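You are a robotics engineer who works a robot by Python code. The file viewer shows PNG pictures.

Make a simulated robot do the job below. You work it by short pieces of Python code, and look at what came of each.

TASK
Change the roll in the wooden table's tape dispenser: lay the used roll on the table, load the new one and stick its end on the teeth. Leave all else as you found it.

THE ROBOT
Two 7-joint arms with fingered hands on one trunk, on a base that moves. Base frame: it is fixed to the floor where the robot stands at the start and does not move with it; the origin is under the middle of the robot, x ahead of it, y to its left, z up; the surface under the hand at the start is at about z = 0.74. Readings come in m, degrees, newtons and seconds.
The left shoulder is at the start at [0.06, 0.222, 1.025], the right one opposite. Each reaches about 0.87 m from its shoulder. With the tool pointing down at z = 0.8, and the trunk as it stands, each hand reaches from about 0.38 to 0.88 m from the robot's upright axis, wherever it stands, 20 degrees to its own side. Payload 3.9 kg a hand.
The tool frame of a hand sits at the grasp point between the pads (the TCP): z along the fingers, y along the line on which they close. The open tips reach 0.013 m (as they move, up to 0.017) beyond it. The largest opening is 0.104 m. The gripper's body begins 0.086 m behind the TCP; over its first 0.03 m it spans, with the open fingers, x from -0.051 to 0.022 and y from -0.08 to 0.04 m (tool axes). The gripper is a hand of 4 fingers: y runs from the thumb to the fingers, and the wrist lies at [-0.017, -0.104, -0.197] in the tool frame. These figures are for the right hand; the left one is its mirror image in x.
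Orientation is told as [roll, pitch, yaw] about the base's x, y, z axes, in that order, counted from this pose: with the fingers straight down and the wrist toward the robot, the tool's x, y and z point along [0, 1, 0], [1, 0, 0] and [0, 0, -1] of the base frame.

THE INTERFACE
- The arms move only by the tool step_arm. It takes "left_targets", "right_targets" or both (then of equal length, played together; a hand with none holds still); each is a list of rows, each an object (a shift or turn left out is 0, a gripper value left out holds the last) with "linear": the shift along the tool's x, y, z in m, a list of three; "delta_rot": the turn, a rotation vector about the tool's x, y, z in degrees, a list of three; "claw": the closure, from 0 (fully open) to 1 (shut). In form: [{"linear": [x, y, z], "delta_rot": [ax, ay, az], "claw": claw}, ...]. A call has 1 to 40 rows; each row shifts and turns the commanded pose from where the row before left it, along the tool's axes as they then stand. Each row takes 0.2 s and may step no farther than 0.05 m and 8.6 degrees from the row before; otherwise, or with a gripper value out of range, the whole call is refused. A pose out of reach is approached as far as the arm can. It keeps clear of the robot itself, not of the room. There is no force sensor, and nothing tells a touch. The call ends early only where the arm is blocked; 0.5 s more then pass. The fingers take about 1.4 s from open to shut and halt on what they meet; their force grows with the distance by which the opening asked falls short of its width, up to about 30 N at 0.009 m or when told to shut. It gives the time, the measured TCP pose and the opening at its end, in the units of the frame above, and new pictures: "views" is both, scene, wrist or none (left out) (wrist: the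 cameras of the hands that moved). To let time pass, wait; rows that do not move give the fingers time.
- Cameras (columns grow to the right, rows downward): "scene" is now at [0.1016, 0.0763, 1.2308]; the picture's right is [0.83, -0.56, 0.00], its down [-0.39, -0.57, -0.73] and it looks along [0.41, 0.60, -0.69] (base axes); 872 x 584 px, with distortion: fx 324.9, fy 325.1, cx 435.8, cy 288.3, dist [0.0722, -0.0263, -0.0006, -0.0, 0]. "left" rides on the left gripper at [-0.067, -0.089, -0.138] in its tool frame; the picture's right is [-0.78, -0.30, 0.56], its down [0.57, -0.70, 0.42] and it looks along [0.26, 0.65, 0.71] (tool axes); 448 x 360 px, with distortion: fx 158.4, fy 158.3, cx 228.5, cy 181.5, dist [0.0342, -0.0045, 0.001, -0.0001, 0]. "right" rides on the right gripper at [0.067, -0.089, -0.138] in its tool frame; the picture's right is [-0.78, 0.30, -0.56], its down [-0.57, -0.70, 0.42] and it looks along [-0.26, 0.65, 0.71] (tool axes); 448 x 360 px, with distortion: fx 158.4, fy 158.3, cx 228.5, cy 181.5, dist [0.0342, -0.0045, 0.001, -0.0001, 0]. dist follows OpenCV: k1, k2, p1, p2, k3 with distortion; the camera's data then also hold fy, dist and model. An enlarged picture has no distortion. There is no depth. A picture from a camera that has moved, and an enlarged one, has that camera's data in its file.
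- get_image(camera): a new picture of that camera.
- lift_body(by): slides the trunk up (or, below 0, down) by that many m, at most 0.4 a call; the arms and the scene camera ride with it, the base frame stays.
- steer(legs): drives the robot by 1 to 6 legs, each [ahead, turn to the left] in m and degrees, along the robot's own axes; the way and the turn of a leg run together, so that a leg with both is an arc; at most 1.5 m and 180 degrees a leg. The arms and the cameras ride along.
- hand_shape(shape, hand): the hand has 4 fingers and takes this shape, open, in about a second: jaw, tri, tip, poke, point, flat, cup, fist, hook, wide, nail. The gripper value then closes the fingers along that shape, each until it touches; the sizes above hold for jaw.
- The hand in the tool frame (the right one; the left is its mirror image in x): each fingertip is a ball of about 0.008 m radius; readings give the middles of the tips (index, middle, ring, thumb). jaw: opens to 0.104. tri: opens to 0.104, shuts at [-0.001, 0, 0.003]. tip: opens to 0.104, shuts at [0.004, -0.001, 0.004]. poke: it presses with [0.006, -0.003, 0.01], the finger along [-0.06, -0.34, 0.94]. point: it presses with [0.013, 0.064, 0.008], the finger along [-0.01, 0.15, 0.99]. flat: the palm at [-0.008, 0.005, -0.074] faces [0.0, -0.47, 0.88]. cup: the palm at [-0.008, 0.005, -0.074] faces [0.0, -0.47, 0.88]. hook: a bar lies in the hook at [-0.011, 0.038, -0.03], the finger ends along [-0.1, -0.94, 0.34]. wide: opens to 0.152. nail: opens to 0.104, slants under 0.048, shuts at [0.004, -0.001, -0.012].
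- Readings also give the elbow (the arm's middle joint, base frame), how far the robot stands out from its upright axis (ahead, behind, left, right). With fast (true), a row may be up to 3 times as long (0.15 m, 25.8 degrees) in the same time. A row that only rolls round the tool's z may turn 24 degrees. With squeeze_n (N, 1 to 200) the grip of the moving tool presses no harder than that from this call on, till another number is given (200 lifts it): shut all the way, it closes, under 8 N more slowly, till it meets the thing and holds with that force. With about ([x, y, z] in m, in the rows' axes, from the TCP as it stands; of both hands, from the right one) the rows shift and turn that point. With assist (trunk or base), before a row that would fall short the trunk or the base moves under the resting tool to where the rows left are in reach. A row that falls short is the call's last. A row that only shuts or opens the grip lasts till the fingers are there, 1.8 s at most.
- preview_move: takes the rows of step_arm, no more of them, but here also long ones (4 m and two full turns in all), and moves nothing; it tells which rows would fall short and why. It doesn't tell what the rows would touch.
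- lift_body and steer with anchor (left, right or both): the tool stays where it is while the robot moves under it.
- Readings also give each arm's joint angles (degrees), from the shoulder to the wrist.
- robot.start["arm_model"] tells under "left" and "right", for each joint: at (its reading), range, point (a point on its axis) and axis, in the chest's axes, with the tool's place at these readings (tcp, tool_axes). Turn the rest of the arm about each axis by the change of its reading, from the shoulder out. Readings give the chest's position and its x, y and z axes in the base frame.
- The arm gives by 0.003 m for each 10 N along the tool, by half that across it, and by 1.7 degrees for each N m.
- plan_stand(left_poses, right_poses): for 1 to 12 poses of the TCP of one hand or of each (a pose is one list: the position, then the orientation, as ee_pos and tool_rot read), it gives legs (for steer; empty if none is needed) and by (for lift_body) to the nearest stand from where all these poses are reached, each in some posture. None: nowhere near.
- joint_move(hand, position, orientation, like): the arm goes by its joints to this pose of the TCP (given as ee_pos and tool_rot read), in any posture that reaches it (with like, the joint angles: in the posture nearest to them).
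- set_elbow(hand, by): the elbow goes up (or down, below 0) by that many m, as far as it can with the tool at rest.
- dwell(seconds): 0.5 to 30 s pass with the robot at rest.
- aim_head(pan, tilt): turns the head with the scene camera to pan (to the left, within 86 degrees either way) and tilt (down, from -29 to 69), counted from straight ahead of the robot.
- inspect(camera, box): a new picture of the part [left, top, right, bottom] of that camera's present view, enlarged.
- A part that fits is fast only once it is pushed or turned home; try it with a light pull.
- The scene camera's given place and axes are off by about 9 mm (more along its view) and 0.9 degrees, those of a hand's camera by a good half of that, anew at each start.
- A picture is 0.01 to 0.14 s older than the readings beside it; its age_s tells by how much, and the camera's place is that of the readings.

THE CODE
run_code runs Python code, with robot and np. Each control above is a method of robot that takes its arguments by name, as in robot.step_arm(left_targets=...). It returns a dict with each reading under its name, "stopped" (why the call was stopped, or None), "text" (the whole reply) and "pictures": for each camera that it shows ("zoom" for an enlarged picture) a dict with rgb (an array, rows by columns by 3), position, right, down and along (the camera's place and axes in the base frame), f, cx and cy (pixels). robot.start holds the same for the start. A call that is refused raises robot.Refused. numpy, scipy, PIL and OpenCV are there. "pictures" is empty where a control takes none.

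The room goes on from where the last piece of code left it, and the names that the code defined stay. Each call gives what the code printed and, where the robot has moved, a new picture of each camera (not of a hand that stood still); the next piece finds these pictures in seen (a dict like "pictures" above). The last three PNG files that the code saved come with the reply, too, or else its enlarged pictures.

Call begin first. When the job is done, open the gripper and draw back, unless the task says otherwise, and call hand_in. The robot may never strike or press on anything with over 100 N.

Request:
begin()

```text
The code runs in /workdir/runs/start0.
time_s: 0.0
left_ee_pos: [0.3259, 0.4872, 0.9322]
left_tool_rot: [0.0, 0.0, 0.0]
left_finger_gap: 0.1038
left_shape: jaw
left_fingertips: [[-0.0117, 0.0587, 0.0028], [0.0109, 0.0598, 0.0038], [0.0349, 0.0596, 0.0001], [-0.0003, -0.0598, 0.0006]]
left_joint angles: [-30.3, 52.8, 65.0, 137.8, 83.3, -95.7, 8.2]
left_elbow: [-0.0428, 0.4616, 0.8951]
right_ee_pos: [0.6098, 0.0635, 0.9486]
right_tool_rot: [0.0, 0.0, 0.0]
right_finger_gap: 0.1035
right_shape: jaw
right_fingertips: [[0.012, 0.0588, 0.0018], [-0.0108, 0.0595, 0.0041], [-0.0351, 0.0592, 0.0003], [-0.0004, -0.0599, 0.0001]]
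right_joint angles: [86.1, 30.4, -50.3, 78.0, -127.1, 92.6, -123.6]
right_elbow: [0.375, -0.2607, 1.0524]
trunk travel left (down, up): [-0.475, 0.465]
robot x, y, heading: [0.0013, 0.0001, 0.2]
stands out: [0.687, 0.235, 0.542, 0.335]
chest position: [-0.0009, 0.001, 1.0215]
chest axes: [[1.0, 0.0, -0.0001], [0.0, 1.0, -0.0002], [0.0001, 0.0002, 1.0]]
head pan, tilt: [55.9, 43.5]
at 0 s; pictures: scene, right, left
```

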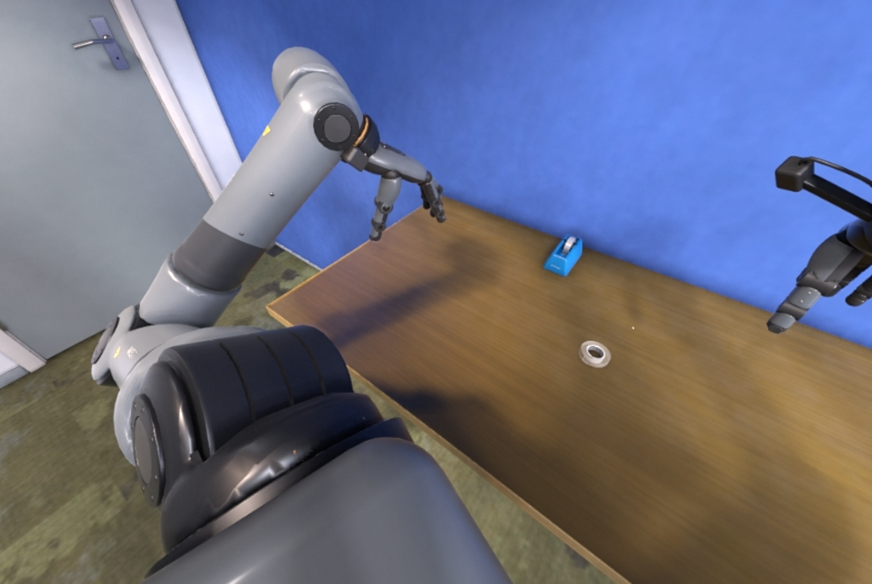

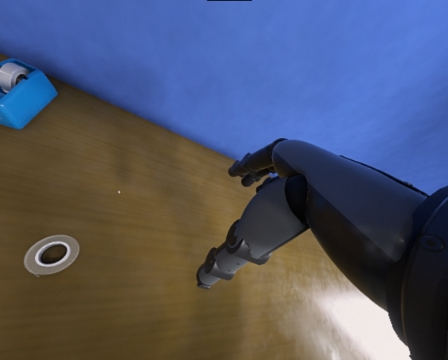

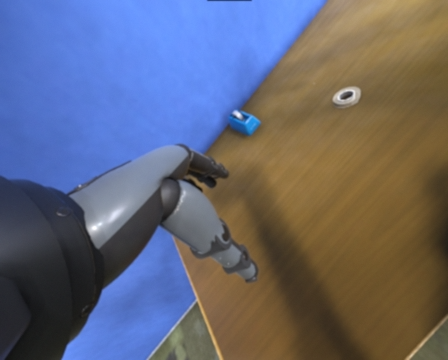

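```python
print(robot.start.keys())
for k,v in robot.start.items():
    if k not in ('pictures','text'): print(k, v)
for c,p in robot.start['pictures'].items():
    print(c,{k:v for k,v in p.items() if k!='rgb'})
from PIL import Image
r=robot.inspect(camera='scene',box=[520,215,610,290]); Image.fromarray(r['pictures']['zoom']['rgb']).save('a.png')
print({k:v for k,v in r['pictures']['zoom'].items() if k!='rgb'}, r['pictures']['zoom']['rgb'].shape)
r=robot.inspect(camera='scene',box=[555,315,645,385]); Image.fromarray(r['pictures']['zoom']['rgb']).save('b.png')
r=robot.inspect(camera='right',box=[0,45,90,135]); Image.fromarray(r['pictures']['zoom']['rgb']).save('c.png')
```

```text
dict_keys(['stopped', 'text', 'time_s', 'left_ee_pos', 'left_tool_rot', 'left_finger_gap', 'left_shape', 'left_fingertips', 'left_joint angles', 'left_elbow', 'right_ee_pos', 'right_tool_rot', 'right_finger_gap', 'right_shape', 'right_fingertips', 'right_joint angles', 'right_elbow', 'trunk travel left (down, up)', 'robot x, y, heading', 'stands out', 'chest position', 'chest axes', 'head pan, tilt', 'pictures', 'arm_model'])
stopped None
time_s 0.0
left_ee_pos [0.3259, 0.4872, 0.9322]
left_tool_rot [0.0, 0.0, 0.0]
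left_finger_gap 0.1038
left_shape jaw
left_fingertips [[-0.0117, 0.0587, 0.0028], [0.0109, 0.0598, 0.0038], [0.0349, 0.0596, 0.0001], [-0.0003, -0.0598, 0.0006]]
left_joint angles [-30.3, 52.8, 65.0, 137.8, 83.3, -95.7, 8.2]
left_elbow [-0.0428, 0.4616, 0.8951]
right_ee_pos [0.6098, 0.0635, 0.9486]
right_tool_rot [0.0, 0.0, 0.0]
right_finger_gap 0.1035
right_shape jaw
right_fingertips [[0.012, 0.0588, 0.0018], [-0.0108, 0.0595, 0.0041], [-0.0351, 0.0592, 0.0003], [-0.0004, -0.0599, 0.0001]]
right_joint angles [86.1, 30.4, -50.3, 78.0, -127.1, 92.6, -123.6]
right_elbow [0.375, -0.2607, 1.0524]
trunk travel left (down, up) [-0.475, 0.465]
robot x, y, heading [0.0013, 0.0001, 0.2]
stands out [0.687, 0.235, 0.542, 0.335]
chest position [-0.0009, 0.001, 1.0215]
chest axes [[1.0, 0.0, -0.0001], [0.0, 1.0, -0.0002], [0.0001, 0.0002, 1.0]]
head pan, tilt [55.9, 43.5]
arm_model {'left': {'at': [-30.26, 52.84, 65.02, 137.8, 83.28, -95.66, 8.18], 'range': [[-66.0, 170.0], [-23.0, 147.0], [-147.0, 147.0], [2.0, 144.0], [-164.0, 164.0], [-115.0, 115.0], [-172.0, 172.0]], 'point': [[0.0699, 0.1534, 0.0001], [0.0595, 0.2221, 0.0028], [0.024, 0.2884, -0.0404], [-0.0401, 0.4619, -0.1279], [0.045, 0.4756, -0.0546], [0.2205, 0.5037, 0.1063], [0.2536, 0.5037, 0.0624]], 'axis': [[0.0, -0.9553, -0.2957], [0.8638, 0.149, -0.4813], [0.4094, -0.7643, 0.4982], [0.659, -0.1299, -0.7409], [-0.7271, 0.142, -0.6717], [-0.114, -0.9898, -0.0858], [-0.6019, 0.0001, 0.7986]], 'slides': [False, False, False, False, False, False, False], 'tcp': [0.325, 0.4869, -0.0902], 'tool_axes': [[0.0003, 1.0, 0.0001], [1.0, -0.0003, 0.0001], [0.0001, 0.0001, -1.0]]}, 'right': {'at': [86.13, 30.38, -50.31, 78.01, -127.12, 92.55, -123.64], 'range': [[-66.0, 170.0], [-23.0, 147.0], [-147.0, 147.0], [2.0, 144.0], [-164.0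, 164.0], [-115.0, 115.0], [-172.0, 172.0]], 'point': [[0.0699, -0.1537, 0.0001], [0.0904, -0.2176, 0.0183], [0.1746, -0.2382, 0.0188], [0.3778, -0.2594, 0.0309], [0.45, -0.1812, 0.069], [0.5053, 0.0457, 0.1236], [0.5384, 0.0457, 0.0797]], 'axis': [[0.0, -0.9554, 0.2954], [-0.0674, -0.2947, -0.9532], [0.9714, -0.2374, 0.0047], [-0.0936, -0.3643, 0.9266], [0.4153, 0.8315, 0.3689], [-0.6651, 0.5542, -0.5006], [0.6016, 0.0004, -0.7988]], 'slides': [False, False, False, False, False, False, False], 'tcp': [0.6097, 0.0625, -0.0729], 'tool_axes': [[-0.0001, 1.0, 0.0004], [1.0, 0.0001, -0.0003], [-0.0003, 0.0004, -1.0]]}}
scene {'position': array([0.1016, 0.0763, 1.2308]), 'right': array([ 0.8284, -0.5602,  0.    ]), 'down': array([-0.3853, -0.5698, -0.7258]), 'along': array([ 0.4066,  0.6013, -0.6879]), 'f': 324.9, 'cx': 435.8, 'cy': 288.3, 'fy': 325.1, 'dist': array([ 0.0722, -0.0263, -0.0006, -0.    ,  0.    ]), 'model': 'radial', 'age_s': 0.025}
right {'position': array([0.5213, 0.1297, 1.0857]), 'right': array([ 0.2963, -0.7759,  0.5571]), 'down': array([-0.7025, -0.5721, -0.4232]), 'along': array([ 0.647 , -0.2659, -0.7146]), 'f': 158.4, 'cx': 228.5, 'cy': 181.5, 'fy': 158.3, 'dist': array([ 0.0342, -0.0045,  0.001 , -0.0001,  0.    ]), 'model': 'radial', 'age_s': 0.025}
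left {'position': array([0.2376, 0.4214, 1.0704]), 'right': array([-0.2957, -0.7761, -0.5571]), 'down': array([-0.7011,  0.5724, -0.4252]), 'along': array([ 0.6489,  0.2648, -0.7134]), 'f': 158.4, 'cx': 228.5, 'cy': 181.5, 'fy': 158.3, 'dist': array([ 0.0342, -0.0045,  0.001 , -0.0001,  0.    ]), 'model': 'radial', 'age_s': 0.036}
{'position': array([0.1016, 0.0763, 1.2308]), 'right': array([ 0.8284, -0.5602,  0.    ]), 'down': array([-0.3853, -0.5698, -0.7258]), 'along': array([ 0.4066,  0.6013, -0.6879]), 'f': 2550.4, 'cx': -563.4, 'cy': 570.0, 'age_s': 0.025} (583, 872, 3)
at 0 s; pictures: a.png, b.png, c.png
```

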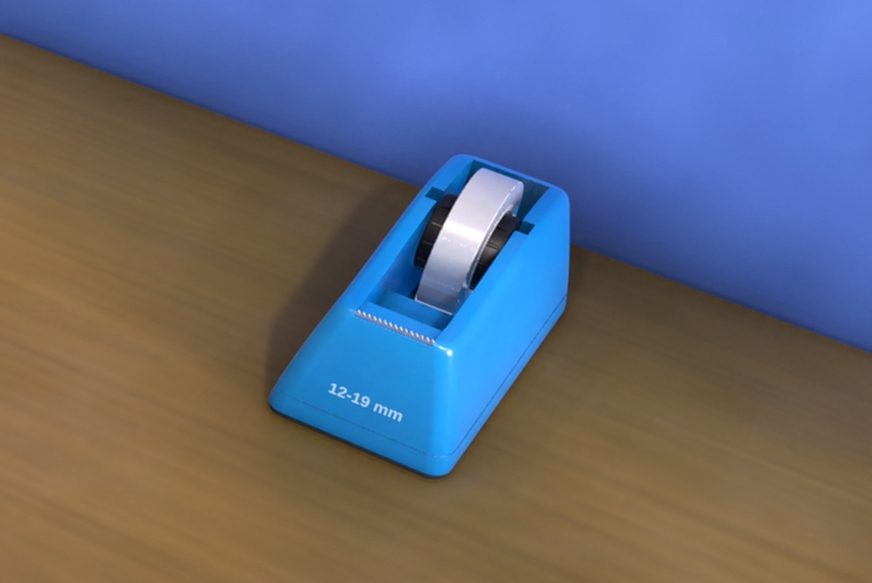

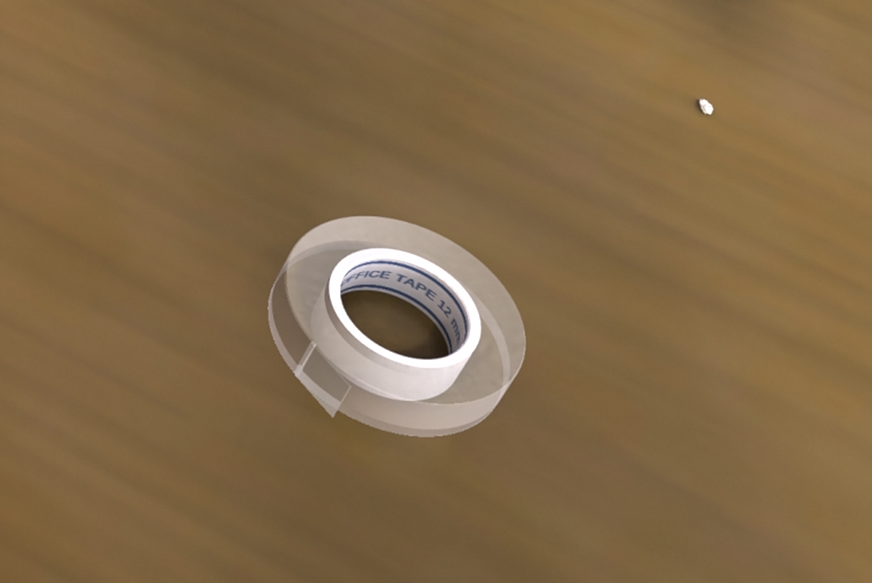

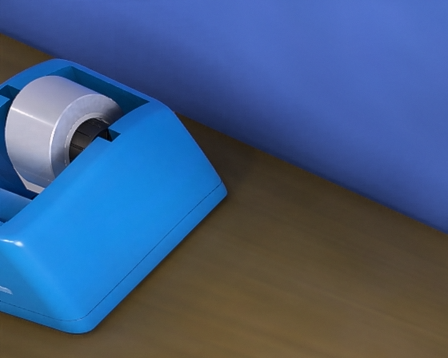

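```python
import cv2, pickle
from scipy.spatial.transform import Rotation as Rot
np.set_printoptions(precision=4,suppress=True,linewidth=160)
def ray(p,u,v):
    if 'dist' in p and p.get('dist') is not None:
        K=np.array([[p['f'],0,p['cx']],[0,p.get('fy',p['f']),p['cy']],[0,0,1.]])
        x,y=cv2.undistortPoints(np.array([[[u,v]]],float),K,np.array(p['dist'],float))[0,0]
    else:
        x=(u-p['cx'])/p['f']; y=(v-p['cy'])/p.get('fy',p['f'])
    d=x*np.array(p['right'])+y*np.array(p['down'])+np.array(p['along'])
    return np.array(p['position'],float), d/np.linalg.norm(d)
def onz(p,u,v,z):
    o,d=ray(p,u,v); return o+d*(z-o[2])/d[2]
def proj(p,X):
    X=np.atleast_2d(X)-np.array(p['position'])
    c=np.stack([X@p['right'],X@p['down'],X@p['along']],1)
    x=c[:,0]/c[:,2]; y=c[:,1]/c[:,2]
    if p.get('dist') is not None:
        k1,k2,p1,p2,k3=p['dist']; r2=x*x+y*y; s=1+k1*r2+k2*r2*r2+k3*r2**3
        x,y=x*s+2*p1*x*y+p2*(r2+2*x*x), y*s+p1*(r2+2*y*y)+2*p2*x*y
    return np.stack([x*p['f']+p['cx'],y*p.get('fy',p['f'])+p['cy']],1)
def tri(obs):
    A=np.zeros((3,3));b=np.zeros(3);rs=[]
    for p,u,v in obs:
        o,d=ray(p,u,v); M=np.eye(3)-np.outer(d,d); A+=M; b+=M@o; rs.append((o,M))
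    X=np.linalg.solve(A,b)
    return X,[float(np.linalg.norm(M@(X-o))) for o,M in rs]
P0=robot.start['pictures']
print('roll',tri([(P0['scene'],595,353),(P0['right'],53,253),(P0['left'],346,96)]))
print('crumb',tri([(P0['scene'],632.5,327.5),(P0['right'],119,191.5)]))
print('disp roll top',tri([(P0['scene'],570,241),(P0['right'],10,70),(P0['left'],238,115)]))
for uv in [(266,308),(445,197),(630,583),(872,348)]: print(uv,onz(P0['scene'],*uv,0.74))
r=robot.aim_head(pan=0,tilt=25); Image.fromarray(r['pictures']['scene']['rgb']).save('a.png')
r=robot.aim_head(pan=-60,tilt=25); Image.fromarray(r['pictures']['scene']['rgb']).save('b.png')
r=robot.aim_head(pan=30,tilt=40)
```

```text
roll (array([0.528 , 0.2032, 0.7467]), [0.0014494393007813179, 0.0023211218899964426, 0.0014987347776410252])
crumb (array([0.6471, 0.2034, 0.7349]), [0.002546784210239543, 0.0025467842102395773])
disp roll top (array([0.7018, 0.4146, 0.791 ]), [0.0033683432091765725, 0.00421717503970127, 0.006469908560772521])
(266, 308) [0.0734 0.6502 0.74  ]
(445, 197) [0.6452 0.8293 0.74  ]
(630, 583) [ 0.305 -0.003  0.74 ]
(872, 348) [ 0.9443 -0.0546  0.74  ]
at 5 s; pictures: scene, a.png, b.png
```

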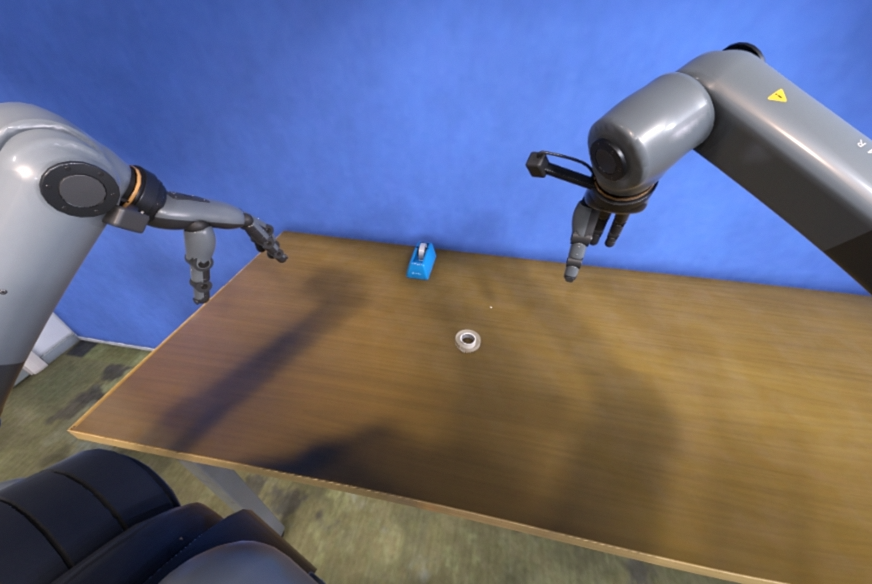

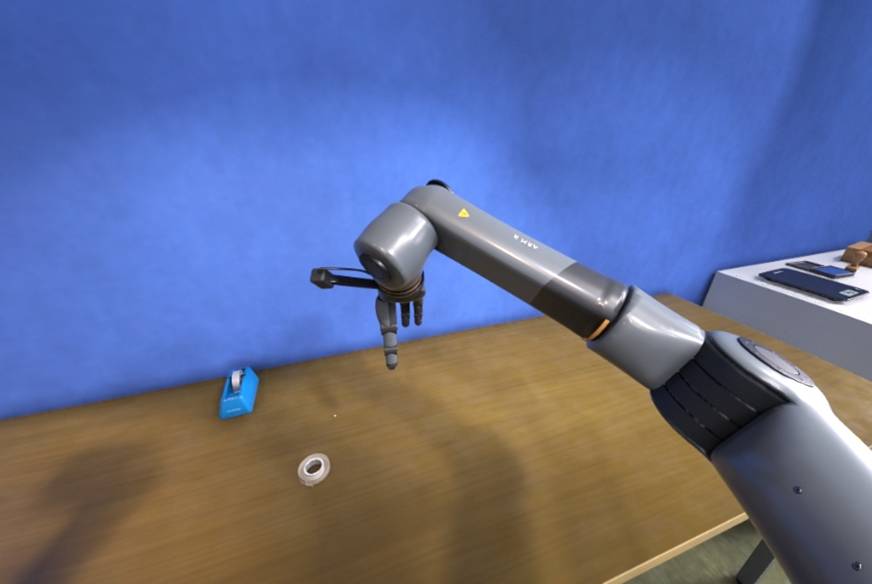

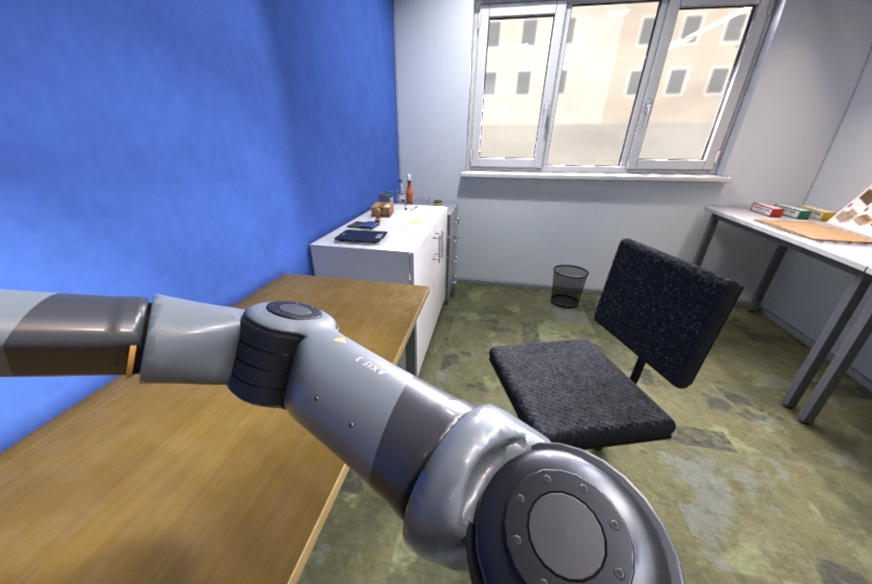

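```python
from PIL import ImageDraw
R0=np.array([[0,1,0],[1,0,0],[0,0,-1.]]).T
def rpy2R(r): return Rot.from_euler('xyz',r,degrees=True).as_matrix()@R0
def R2rpy(R): return Rot.from_matrix(R@R0.T).as_euler('xyz',degrees=True)
S=dict(robot.start)
def upd(r):
    for k,v in r.items():
        if k not in('pictures',): S[k]=v
    if r.get('stopped'): print('STOPPED:',r['stopped'])
    return r
def pose(h): return np.array(S[h+'_ee_pos'],float), rpy2R(S[h+'_tool_rot'])
def rows_between(p0,R0_,p1,R1,step=0.03,rstep=7,claw=None,n=None):
    rv=Rot.from_matrix(R0_.T@R1).as_rotvec()
    if n is None: n=int(max(1,np.ceil(np.linalg.norm(p1-p0)/step-1e-9),np.ceil(np.degrees(np.linalg.norm(rv))/rstep-1e-9)))
    rows=[];Rc=R0_.copy()
    for i in range(n):
        row={'linear':(Rc.T@((p1-p0)/n)).tolist(),'delta_rot':np.degrees(rv/n).tolist()}
        if claw is not None: row['claw']=float(claw)
        rows.append(row); Rc=Rc@Rot.from_rotvec(rv/n).as_matrix()
    return rows
def path_rows(h,wps,step=0.03,rstep=7,claw=None):
    p,R=pose(h); rows=[]
    for w in wps:
        p1=np.array(w[0],float); R1=R if w[1] is None else w[1]
        rows+=rows_between(p,R,p1,R1,step,rstep,claw); p,R=p1,R1
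    return rows
def show(h):
    print(h,'pos',np.array(S[h+'_ee_pos']),'rot',S[h+'_tool_rot'],'gap',S[h+'_finger_gap'],'q',S[h+'_joint angles'],'t',S['time_s'])
r=robot.dwell(seconds=0.5); upd(r); print(r['text'])
print(robot.plan_stand(right_poses=[[0.70,0.41,0.80,0,0,20],[0.53,0.2,0.76,0,0,20]],left_poses=[[0.70,0.41,0.80,0,0,20],[0.53,0.2,0.76,0,0,20]]))
r=robot.aim_head(pan=0,tilt=69); upd(r)
```

```text
time_s: 5.9
left_ee_pos: [0.3259, 0.4872, 0.9322]
left_tool_rot: [0.0, 0.0, 0.0]
left_finger_gap: 0.1038
left_shape: jaw
left_fingertips: [[-0.0117, 0.0587, 0.0028], [0.0109, 0.0598, 0.0038], [0.0349, 0.0596, 0.0001], [-0.0003, -0.0598, 0.0006]]
left_joint angles: [-30.3, 52.8, 65.0, 137.8, 83.3, -95.7, 8.2]
left_elbow: [-0.0428, 0.4616, 0.8951]
right_ee_pos: [0.6098, 0.0634, 0.9486]
right_tool_rot: [0.0, 0.0, 0.0]
right_finger_gap: 0.1035
right_shape: jaw
right_fingertips: [[0.012, 0.0588, 0.0018], [-0.0108, 0.0595, 0.0041], [-0.0351, 0.0592, 0.0003], [-0.0004, -0.0599, 0.0001]]
right_joint angles: [86.1, 30.4, -50.3, 78.0, -127.1, 92.6, -123.6]
right_elbow: [0.375, -0.2607, 1.0524]
trunk travel left (down, up): [-0.475, 0.465]
robot x, y, heading: [0.0013, 0.0001, 0.2]
stands out: [0.687, 0.235, 0.542, 0.335]
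chest position: [-0.0009, 0.001, 1.0215]
chest axes: [[1.0, 0.0, -0.0001], [0.0, 1.0, -0.0002], [0.0001, 0.0002, 1.0]]
head pan, tilt: [30.0, 40.0]
{'stopped': None, 'text': 'legs: [[0.0, 56.3], [0.2704, 0.0], [0.0, -56.3]]\nby: 0.0', 'legs': [[0.0, 56.3], [0.2704, 0.0], [0.0, -56.3]], 'by': 0.0, 'pictures': {}}
at 7 s; pictures: scene
```

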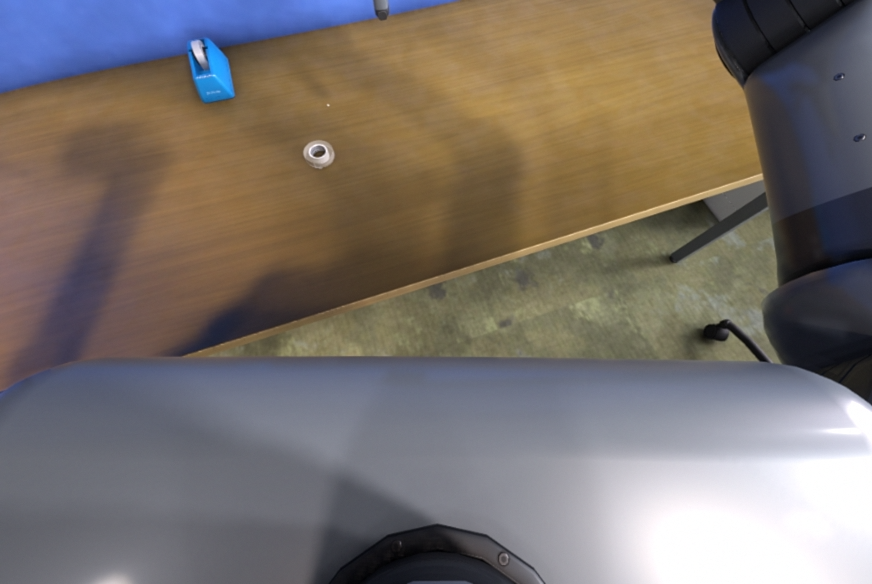

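```python
p=seen['scene']
a=onz(p,185,355,0.74); b=onz(p,760,176,0.74); print(a,b,np.degrees(np.arctan2(*(a-b)[[0,1]])))
r=upd(robot.steer(legs=[[0,19.5]])); print(r['text'])
r=upd(robot.aim_head(pan=5,tilt=45))
```

```text
[0.192  0.3399 0.74  ] [ 0.4884 -0.5364  0.74  ] -18.689435592731765
time_s: 9.1
left_ee_pos: [0.1413, 0.5677, 0.9325]
left_tool_rot: [0.0, 0.0, 19.7]
left_finger_gap: 0.1038
left_shape: jaw
left_fingertips: [[-0.0117, 0.0587, 0.0028], [0.0109, 0.0598, 0.0038], [0.0349, 0.0596, 0.0001], [-0.0003, -0.0598, 0.0006]]
left_joint angles: [-30.2, 52.8, 65.1, 137.8, 83.4, -95.8, 8.2]
left_elbow: [-0.1939, 0.4203, 0.8938]
right_ee_pos: [0.554, 0.2646, 0.9484]
right_tool_rot: [0.0, 0.0, 19.8]
right_finger_gap: 0.1035
right_shape: jaw
right_fingertips: [[0.012, 0.0588, 0.0018], [-0.0108, 0.0595, 0.0041], [-0.035, 0.0601, -0.0004], [-0.0004, -0.0599, 0.0001]]
right_joint angles: [86.2, 30.4, -50.3, 78.0, -127.1, 92.5, -123.7]
right_elbow: [0.4418, -0.1178, 1.0561]
trunk travel left (down, up): [-0.475, 0.465]
robot x, y, heading: [-0.0016, -0.001, 19.3]
stands out: [0.687, 0.243, 0.543, 0.335]
chest position: [-0.0012, 0.0013, 1.0215]
chest axes: [[0.9415, 0.3369, 0.0], [-0.3369, 0.9415, -0.0005], [-0.0002, 0.0005, 1.0]]
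head pan, tilt: [0.0, 68.7]
at 10 s; pictures: scene, right, left
```

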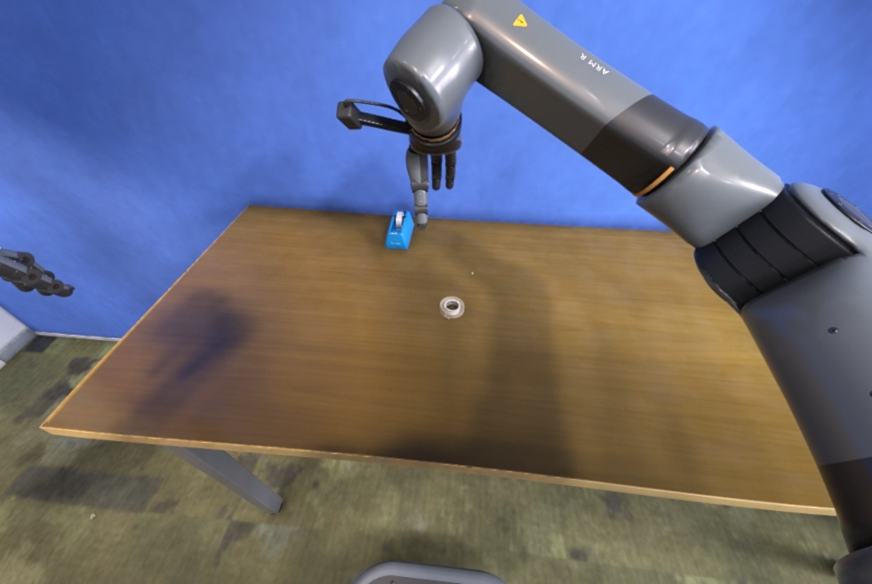

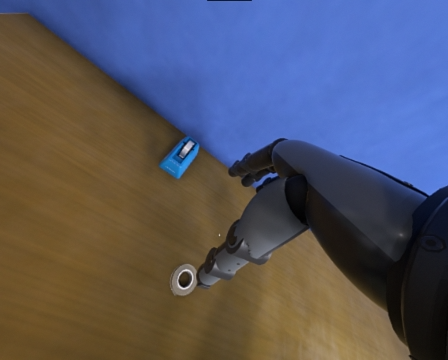

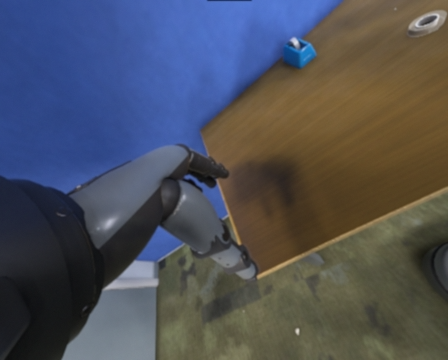

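```python
TH=19.3
W=Rot.from_euler('z',TH,degrees=True).as_matrix()   # table->base
def T(r): return rpy2R(r)   # orientation in table frame from rpy
def pose(h): return W.T@np.array(S[h+'_ee_pos'],float), W.T@rpy2R(S[h+'_tool_rot'])
def cam(p):
    q=dict(p)
    for k in('position','right','down','along'): q[k]=W.T@np.array(p[k],float)
    return q
def show(h):
    p,R=pose(h); print(h,'pos',p,'rpy',np.round(R2rpy(R),1),'gap',S[h+'_finger_gap'],'q',S[h+'_joint angles'],'elbow',W.T@np.array(S[h+'_elbow']),'t',S['time_s'])
def basepose(p,R): return list(W@np.array(p))+list(R2rpy(W@R))
def prev(h,wps,**k):
    r=robot.preview_move(**{h+'_targets':path_rows(h,wps,step=1,rstep=45)}); print(r['text']); return r
def go(h,wps,step=0.03,rstep=7,claw=None,**k):
    rows=path_rows(h,wps,step,rstep,claw)
    for i in range(0,len(rows),40):
        r=upd(robot.step_arm(**{h+'_targets':rows[i:i+40]},**k))
        if r.get('stopped'): break
    show(h); return r
prev('left',[([0.36,0.45,0.93],T([0,0,-80]))])
```

```text
every row is in reach
left fingertips at the last pose, as now bent (base frame): [[0.21, 0.487, 0.927], [0.23, 0.497, 0.926], [0.251, 0.509, 0.93], [0.162, 0.596, 0.929]]
at 10 s; pictures: scene
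```

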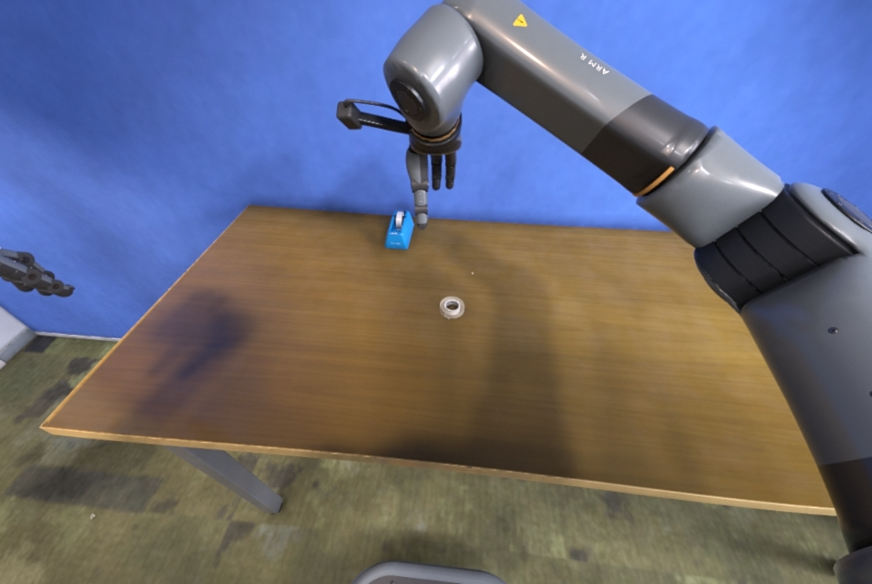

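```python
r=go('left',[([0.36,0.45,0.93],T([0,0,-80]))])
```

```text
left pos [0.3616 0.4499 0.9301] rpy [  0.    0.  -80.1] gap 0.1038 q [-19.4, 78.5, 47.3, 108.6, 125.9, -104.9, -59.5] elbow [0.0406 0.5114 0.9883] t 13.2
at 13 s; pictures: scene, left
```

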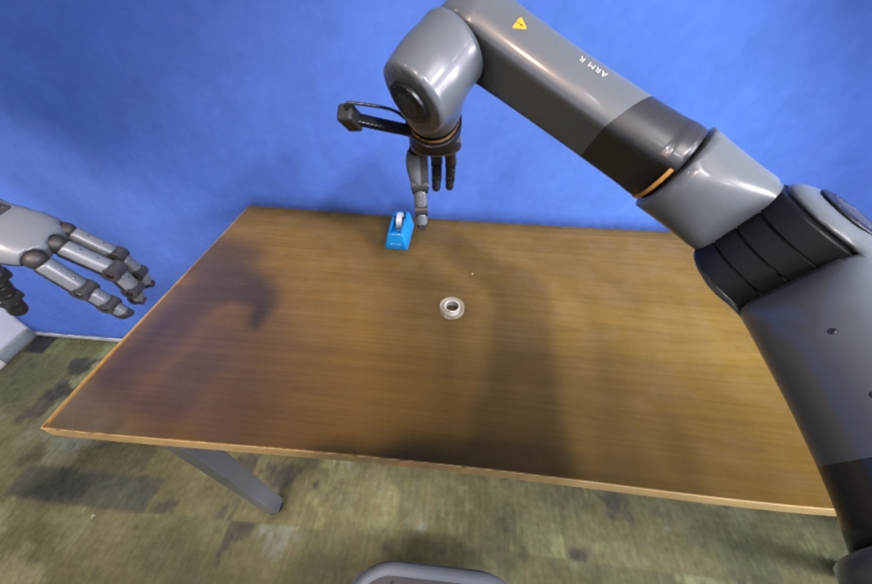

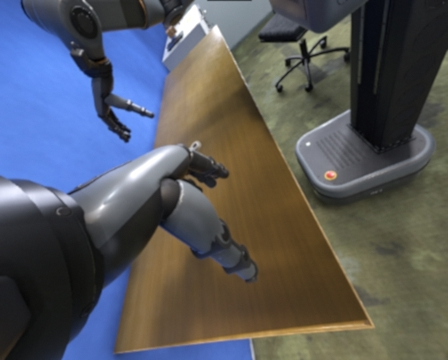

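```python
p=cam(seen['left'])
def ony(p,u,v,y):
    o,d=ray(p,u,v); return o+d*(y-o[1])/d[1]
for uv in [(318,32),(303,22),(345,15),(380,140),(372,60),(357,100),(330,197)]:
    print(uv,[ony(p,*uv,y) for y in (0.0,0.1,0.2)])
r=robot.inspect(camera='left',box=[260,0,448,150]); Image.fromarray(r['pictures']['zoom']['rgb']).save('a.png')
p=cam(seen['scene'])
for uv in [(42,428),(830,508),(249,207),(660,232),(400,248),(452,308)]: print(uv,onz(p,*uv,0.74))
```

```text
(318, 32) [array([0.0734, 0.    , 0.8014]), array([0.1127, 0.1   , 0.8523]), array([0.1519, 0.2   , 0.9032])]
(303, 22) [array([0.1031, 0.    , 0.8458]), array([0.1367, 0.1   , 0.8883]), array([0.1703, 0.2   , 0.9308])]
(345, 15) [array([0.0104, 0.    , 0.7924]), array([0.0616, 0.1   , 0.845 ]), array([0.1128, 0.2   , 0.8976])]
(380, 140) [array([-0.128 ,  0.    ,  0.1591]), array([-0.0506,  0.1   ,  0.3317]), array([0.0268, 0.2   , 0.5044])]
(372, 60) [array([-0.0601,  0.    ,  0.6229]), array([0.0044, 0.1   , 0.7077]), array([0.069 , 0.2   , 0.7924])]
(357, 100) [array([-0.0229,  0.    ,  0.4984]), array([0.0346, 0.1   , 0.6067]), array([0.0921, 0.2   , 0.7151])]
(330, 197) [array([ 0.1508,  0.    , -0.3224]), array([ 0.1754,  0.1   , -0.0585]), array([0.2   , 0.2   , 0.2054])]
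(42, 428) [0.2895 0.5935 0.74  ]
(830, 508) [ 0.2901 -0.4672  0.74  ]
(249, 207) [0.8925 0.5973 0.74  ]
(660, 232) [ 0.8769 -0.4816  0.74  ]
(400, 248) [0.7563 0.1551 0.74  ]
(452, 308) [0.5745 0.0178 0.74  ]
at 13 s; pictures: a.png
```

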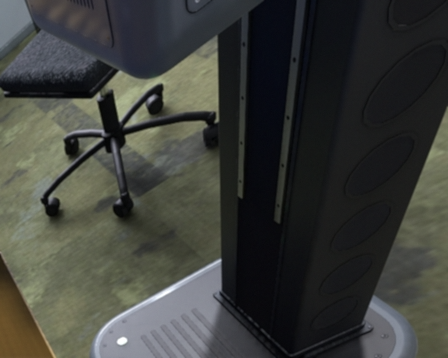

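```python
r=go('right',[([0.48,-0.15,0.95],T([0,0,20]))])
r=go('left',[([0.42,0.36,0.95],T([0,0,-40]))])
r=upd(robot.steer(legs=[[0,30],[0.16,0],[0,-30]])); print(r['text'])
r=upd(robot.aim_head(pan=0,tilt=45))
```

```text
right pos [ 0.4791 -0.1492  0.9507] rpy [-0.1 -0.1 19.9] gap 0.1037 q [53.6, 81.3, -25.7, 119.8, -96.1, 79.0, -148.1] elbow [ 0.2177 -0.4773  1.0407] t 16.0
left pos [0.4207 0.3601 0.95  ] rpy [  0.    0.1 -39.8] gap 0.1038 q [-26.8, 83.4, 51.2, 128.1, 109.7, -76.3, -10.5] elbow [0.0306 0.5122 1.0142] t 17.6
time_s: 22.1
left_ee_pos: [0.3815, 0.6004, 0.95]
left_tool_rot: [0.2, -0.1, -20.8]
left_finger_gap: 0.1038
left_shape: jaw
left_fingertips: [[-0.0117, 0.0587, 0.0028], [0.0109, 0.0598, 0.0038], [0.0349, 0.0596, 0.0001], [-0.0003, -0.0598, 0.0006]]
left_joint angles: [-26.6, 83.1, 51.2, 128.1, 109.7, -76.4, -10.8]
left_elbow: [-0.0348, 0.6165, 1.0128]
right_ee_pos: [0.607, 0.1365, 0.9516]
right_tool_rot: [0.0, -0.2, 38.9]
right_finger_gap: 0.1037
right_shape: jaw
right_fingertips: [[0.012, 0.0588, 0.0018], [-0.0108, 0.0595, 0.0041], [-0.035, 0.0601, -0.0004], [-0.0004, -0.0599, 0.0001]]
right_joint angles: [52.7, 81.5, -25.9, 120.3, -96.7, 78.2, -147.9]
right_elbow: [0.4663, -0.2625, 1.0475]
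trunk travel left (down, up): [-0.475, 0.465]
robot x, y, heading: [0.1017, 0.1204, 19.5]
stands out: [0.559, 0.235, 0.577, 0.554]
chest position: [0.1039, 0.1221, 1.0215]
chest axes: [[0.9423, 0.3348, -0.0001], [-0.3348, 0.9423, -0.0004], [-0.0001, 0.0004, 1.0]]
head pan, tilt: [5.0, 45.0]
at 23 s; pictures: scene, right, left
```

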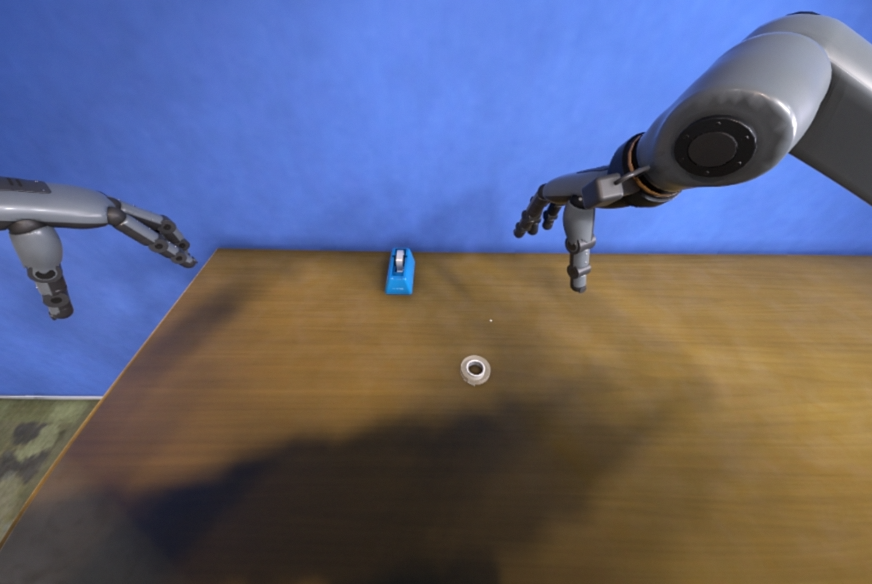

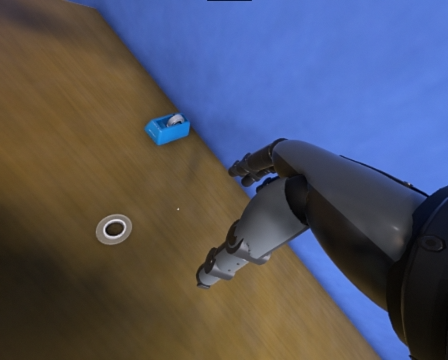

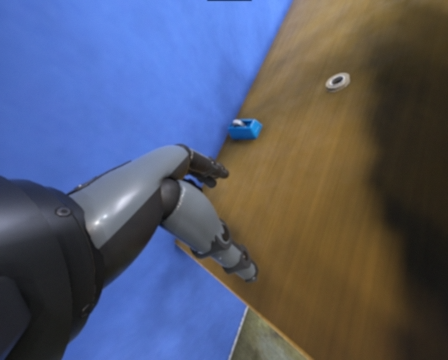

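```python
Z={}
def zoom(c,X,half=0.06,tag=None,save=None,minpx=None):
    r=upd(robot.get_image(camera=c)); p=cam(r['pictures'][c])
    uv=proj(p,X)[0]; d=np.linalg.norm(np.array(X)-p['position'])
    H,Wd=p['rgb'].shape[:2]
    e=proj(p,[np.array(X)+half*p['down'],np.array(X)-half*p['down']]); hh=np.linalg.norm(e[0]-e[1])/2
    hh=max(hh,H/14 if minpx is None else minpx); hw=hh*Wd/H
    box=[int(max(0,uv[0]-hw)),int(max(0,uv[1]-hh)),int(min(Wd,uv[0]+hw)),int(min(H,uv[1]+hh))]
    r=upd(robot.inspect(camera=c,box=box)); z=cam(r['pictures']['zoom'])
    z['cam']=c; z['L']=pose('left'); z['R']=pose('right'); z['tipsL']=S['left_fingertips']; z['tipsR']=S['right_fingertips']; z['head']=S['head pan, tilt']
    if tag: Z[tag]=z
    if save: sv(z,save)
    return z
def sv(z,name,scale=None):
    im=Image.fromarray(z['rgb'])
    if scale is None: scale=2 if im.size[0]<500 else 1
    if scale!=1: im=im.resize((im.size[0]*scale,im.size[1]*scale),Image.BICUBIC)
    im.save(name)
DISP=np.array([0.81,0.155,0.775]); ROLL=np.array([0.573,0.017,0.745])
z=zoom('scene',DISP,0.06,'s_d0','a.png'); print(z['f'],z['position'])
z=zoom('scene',ROLL,0.04,'s_r0','b.png'); print(z['f'])
z=zoom('right',DISP,0.06,'r_d0','c.png'); print(z['f'])
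```

```text
2277.1 [0.2794 0.0815 1.228 ]
2281.5
1119.7
at 23 s; pictures: a.png, b.png, c.png
```

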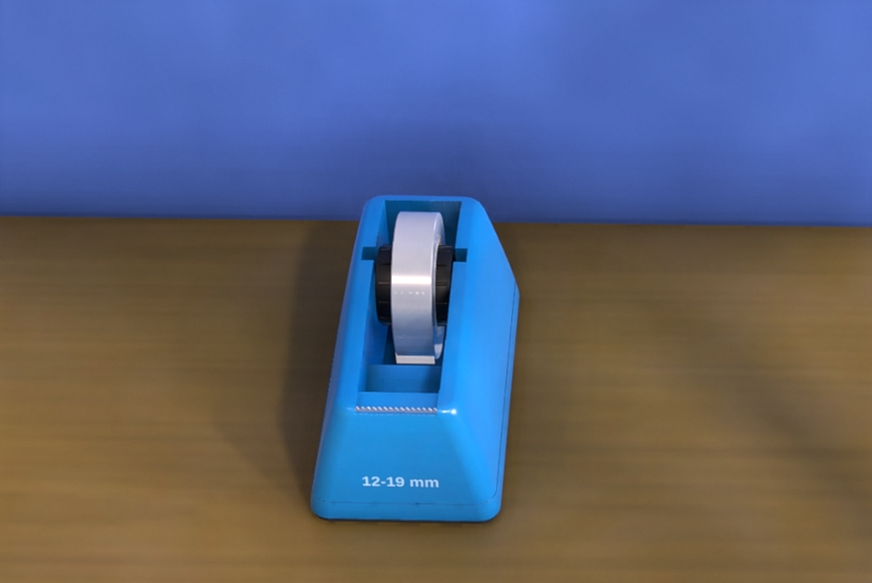

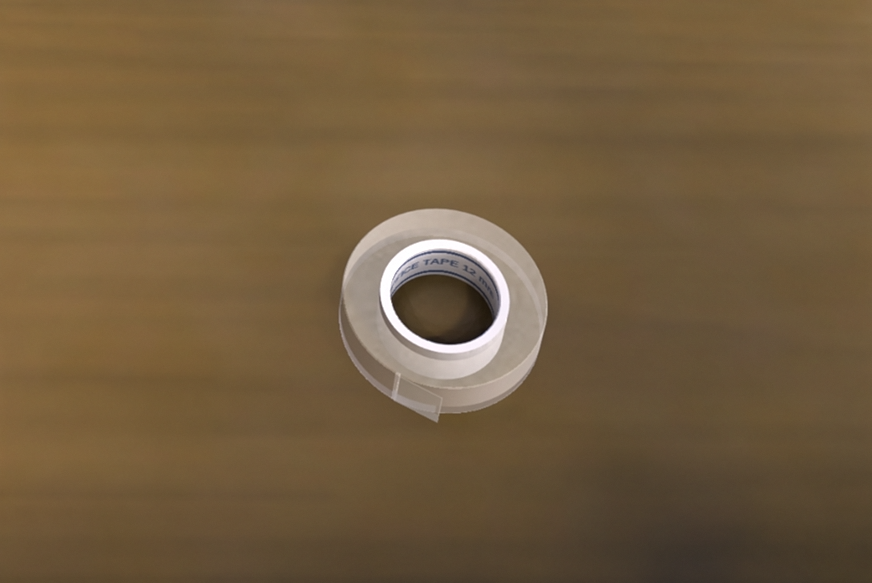

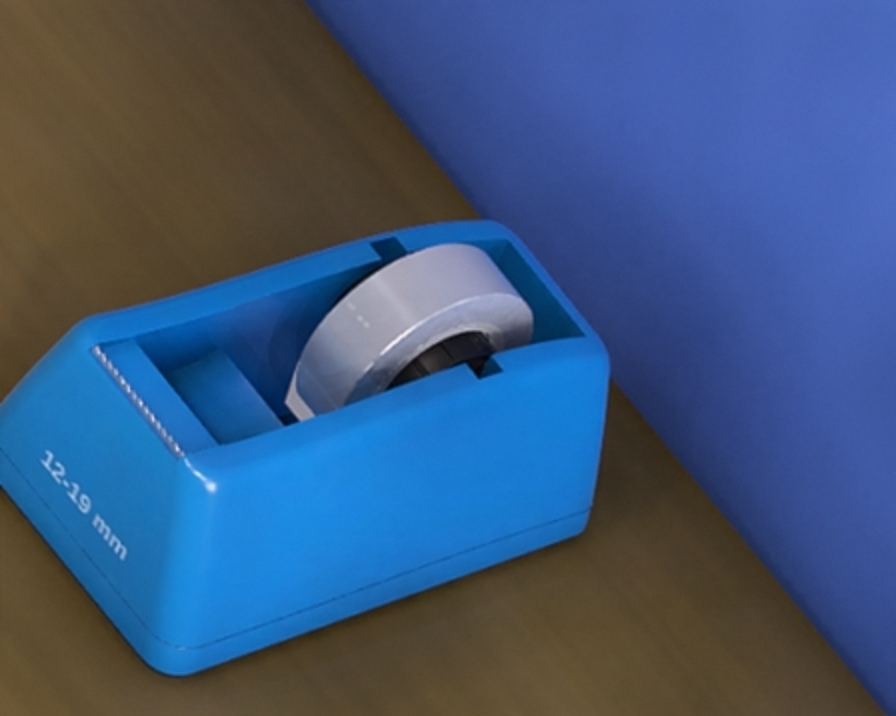

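```python
prev('right',[([0.74,0.08,0.88],T([0,0,60])),([0.79,0.15,0.86],T([0,0,90]))])
r=go('right',[([0.72,0.08,0.88],T([0,0,60]))])
z=zoom('right',DISP,0.05,'r_d1','a.png'); print(z['f'],z['position'])
```

```text
right hand would fall short: row 1, 2 (row 1: joint 7 at its end (1 is at the shoulder); short by 0.087 m and 17.0 degrees; another posture of the arm reaches the last pose; with assist the robot looks for a place from which the rows are in reach)
right fingertips at the last pose, as now bent (base frame): [[0.665, 0.455, 0.856], [0.687, 0.464, 0.855], [0.709, 0.472, 0.859], [0.716, 0.347, 0.859]]
right pos [0.6803 0.024  0.9057] rpy [-0.2  0.1 44.8] gap 0.1037 q [71.9, 66.3, -55.5, 102.3, -90.9, 62.6, -172.7] elbow [ 0.4344 -0.341   1.051 ] t 24.8
1110.0 [0.5701 0.0093 1.0438]
at 25 s; pictures: scene, right, a.png
```

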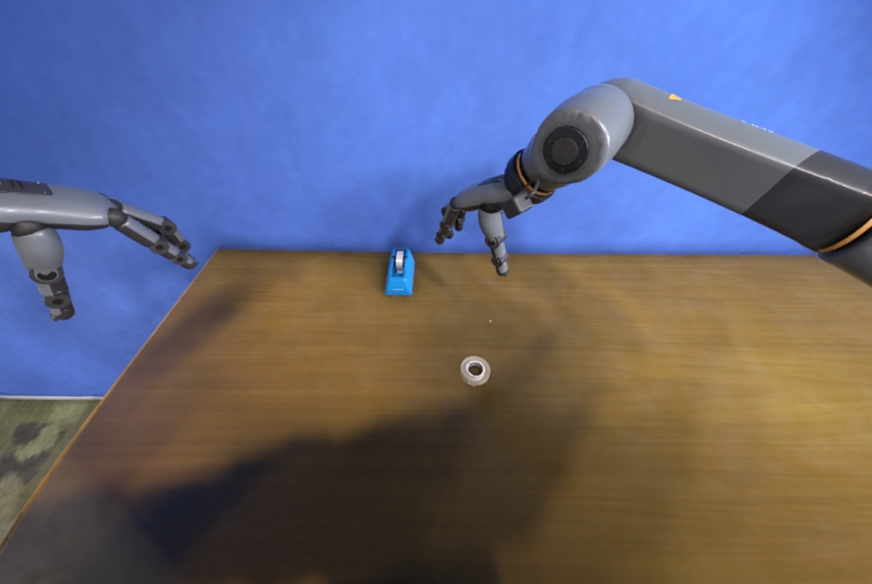

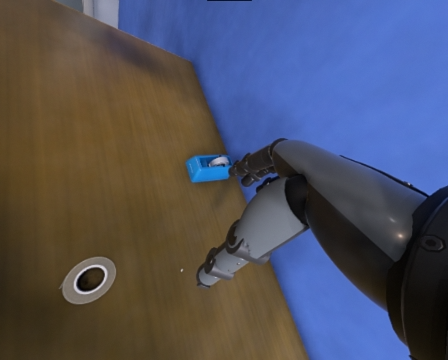

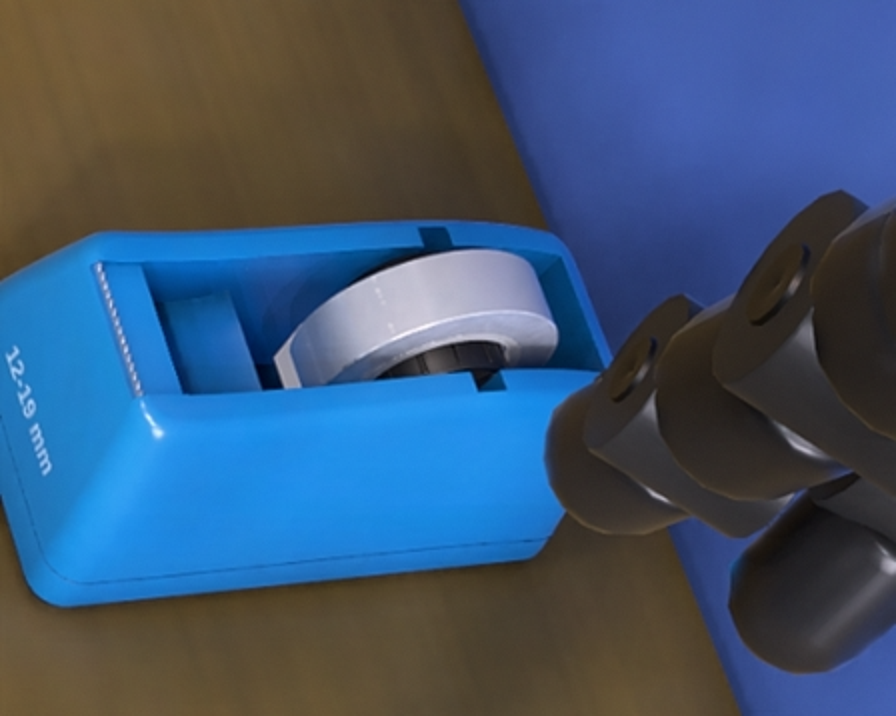

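```python
from scipy.optimize import least_squares
AM=robot.start['arm_model']
def chest():
    A=np.array(S['chest axes']).T
    return W.T@np.array(S['chest position']), W.T@A
def fk(h,q,full=False):
    m=AM[h]; R=np.eye(3); t=np.zeros(3); pts=[]
    for i in range(7):
        a=np.array(m['axis'][i]); a/=np.linalg.norm(a); c=np.array(m['point'][i])
        pts.append(R@c+t)
        Ri=Rot.from_rotvec(a*np.radians(q[i]-m['at'][i])).as_matrix()
        t=t+R@(c-Ri@c); R=R@Ri
    cp,cR=chest()
    p=cp+cR@(R@np.array(m['tcp'])+t); Rt=cR@R@np.array(m['tool_axes']).T
    if full: return p,Rt,np.array([cp+cR@x for x in pts])
    return p,Rt
def ik(h,p,R,q0,w=1e-4):
    rg=np.array(AM[h]['range']); lo,hi=rg[:,0]+1,rg[:,1]-1; q0=np.clip(q0,lo+0.01,hi-0.01)
    def f(q):
        a,B=fk(h,q); return np.r_[(a-p)*10,Rot.from_matrix(R.T@B).as_rotvec(),w*np.radians(q-q0)]
    s=least_squares(f,q0,bounds=(lo,hi),x_scale=50,max_nfev=40)
    return s.x,np.linalg.norm(s.fun[:6])
def iks(h,p,R,n=14,seed=0):
    rg=np.array(AM[h]['range']); rs=np.random.RandomState(seed); out=[]
    for i in range(n):
        q0=np.array([rs.uniform(0,80),rs.uniform(10,80),rs.uniform(-60,60),rs.uniform(40,120),rs.uniform(-160,160),rs.uniform(-100,100),rs.uniform(-170,170)])
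        q,e=ik(h,np.array(p),R,q0)
        if e<3e-3:
            marg=np.min(np.minimum(q-rg[:,0],rg[:,1]-q)); el=fk(h,q,True)[2][3]
            out.append((marg,q,el))
    out.sort(key=lambda x:-x[0]); return out
for h in('left','right'): print(fk(h,S[h+'_joint angles'])[0],R2rpy(fk(h,S[h+'_joint angles'])[1]),pose(h)[0],R2rpy(pose(h)[1]))
import time; t=time.time()
for h,y in(('right',90),('left',-90),('right',0),('left',0)):
    print(h,y)
    for m,q,el in iks(h,[0.82,0.155,0.80],T([0,0,y]),10): print('  ',round(m),np.round(q),el)
print(time.time()-t)
```

```text
[0.5594 0.4398 0.9505] [  0.2     -0.0106 -40.1123] [0.5588 0.4404 0.9501] [  0.1  -0.1 -40. ]
[0.681  0.0234 0.9062] [-0.214   0.1381 44.9266] [0.6803 0.024  0.9057] [-0.2  0.1 44.8]
right 90
   33 [ 79.  10. -42.  39.  87. -76. -55.] [ 0.5136 -0.0912  0.9921]
   33 [ 79.  10. -41.  38.  86. -77. -55.] [ 0.5133 -0.0904  0.991 ]
   24 [ 76.   1. -17.  36.  61. -84. -58.] [ 0.5039 -0.0626  0.9751]
   8 [  89.    8. -123.   10.   -3.   72.   96.] [ 0.5114 -0.0712  1.003 ]
   4 [ 82.  -9.  72.  24. 160.  87.  92.] [ 0.5009 -0.0451  0.9851]
left -90
   31 [ 79.  33. -77.  33. -50.  74.  97.] [0.51   0.3648 1.0086]
   31 [ 78.  33. -74.  33. -53.  75.  97.] [0.5097 0.3638 1.0048]
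   30 [ 67.  27. -36.  57.  88. -85. -58.] [0.5009 0.3611 0.9593]
   29 [ 74.  30. -59.  31. -68.  79.  98.] [0.5087 0.3582 0.9899]
   15 [  63.    9.   -3.   54.   53. -100.  -64.] [0.4945 0.2933 0.9224]
   5 [ 75.  -9.  72.  48. 159. 105.  77.] [0.4928 0.219  0.9495]
   2 [ 107.   22. -142.   38. -162.  -67.  -90.] [0.5116 0.2819 1.1126]
   1 [ 107.   22. -141.   39. -163.  -67.  -90.] [0.5117 0.2833 1.1128]
   1 [ 107.   22. -141.   39. -163.  -67.  -90.] [0.5117 0.2835 1.1128]
right 0
   49 [ 91.  26. -91.  79.  59. -64.  84.] [ 0.5213 -0.1496  1.0547]
   44 [  87.   24.  -75.   58. -120.   66. -121.] [ 0.5217 -0.1414  1.04  ]
   30 [  79.   21.  -59.   60. -134.   73. -126.] [ 0.5184 -0.1434  0.9992]
   29 [ 60.   6. -45.  71.  18. -84.  56.] [ 0.4821 -0.102   0.8977]
   25 [ 58.   2. -39.  69.  11. -85.  52.] [ 0.4721 -0.0853  0.8856]
   13 [  69.   15.  -41.   62. -151.   79. -134.] [ 0.5068 -0.1324  0.9494]
   12 [ 54. -11. -23.  65.  -6. -85.  41.] [ 0.4448 -0.0377  0.8693]
   12 [ 54. -11. -22.  65.  -7. -84.  40.] [ 0.4434 -0.0351  0.869 ]
left 0
   44 [  79.   47.  -72.   76. -118.   63. -128.] [0.4897 0.4268 1.0371]
   33 [  66.   42.  -51.   77. -131.   72. -135.] [0.4833 0.4243 0.9765]
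   32 [ 52.  29. -43.  91.  28. -83.  52.] [0.4625 0.389  0.8897]
   27 [ 45.  14. -28.  87.  12. -88.  38.] [0.4443 0.3292 0.8439]
   25 [ 43.   2. -17.  85.   0. -89.  28.] [0.4308 0.2796 0.8285]
   23 [ 42.  -0. -15.  84.  -2. -89.  26.] [0.4279 0.2683 0.8271]
   15 [  53.   30.  -28.   79. -149.   82. -146.] [0.4689 0.3949 0.905 ]
   1 [ 44. -22.  25.  90. 155.  84. 169.] [0.404  0.1817 0.8375]
   1 [ 43. -20.  23.  89. 157.  85. 171.] [0.4065 0.1915 0.834 ]
7.107125520706177
at 25 s; pictures: none, as the robot has not moved
```

```python
r=go('right',[([0.57,-0.10,0.98],T([0,0,35]))])
q,e=ik('right',np.array([0.57,-0.10,0.98]),T([0,0,40]),np.array([40,60,-40,110,90,-70,10.])); print(q,e)
bp=basepose([0.57,-0.10,0.98],T([0,0,40]))
r=upd(robot.joint_move(hand='right',position=bp[:3],orientation=bp[3:],like=list(q))); show('right')
```

```text
right pos [ 0.5738 -0.1     0.9816] rpy [ 0.1 -0.3 35.3] gap 0.1037 q [35.7, 99.6, -11.3, 122.2, -72.2, 66.0, -172.9] elbow [ 0.2697 -0.4159  1.0927] t 26.8
[ 24.7705  90.8857   7.2336 141.4254 102.07   -72.5098  23.1601] 2.0986586755012415e-06
right pos [ 0.5708 -0.101   0.9803] rpy [-0.  -0.1 40.1] gap 0.1037 q [25.0, 90.5, 7.9, 140.9, 102.6, -73.3, 22.7] elbow [ 0.283  -0.4257  1.0469] t 31.8
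at 32 s; pictures: scene, right
```

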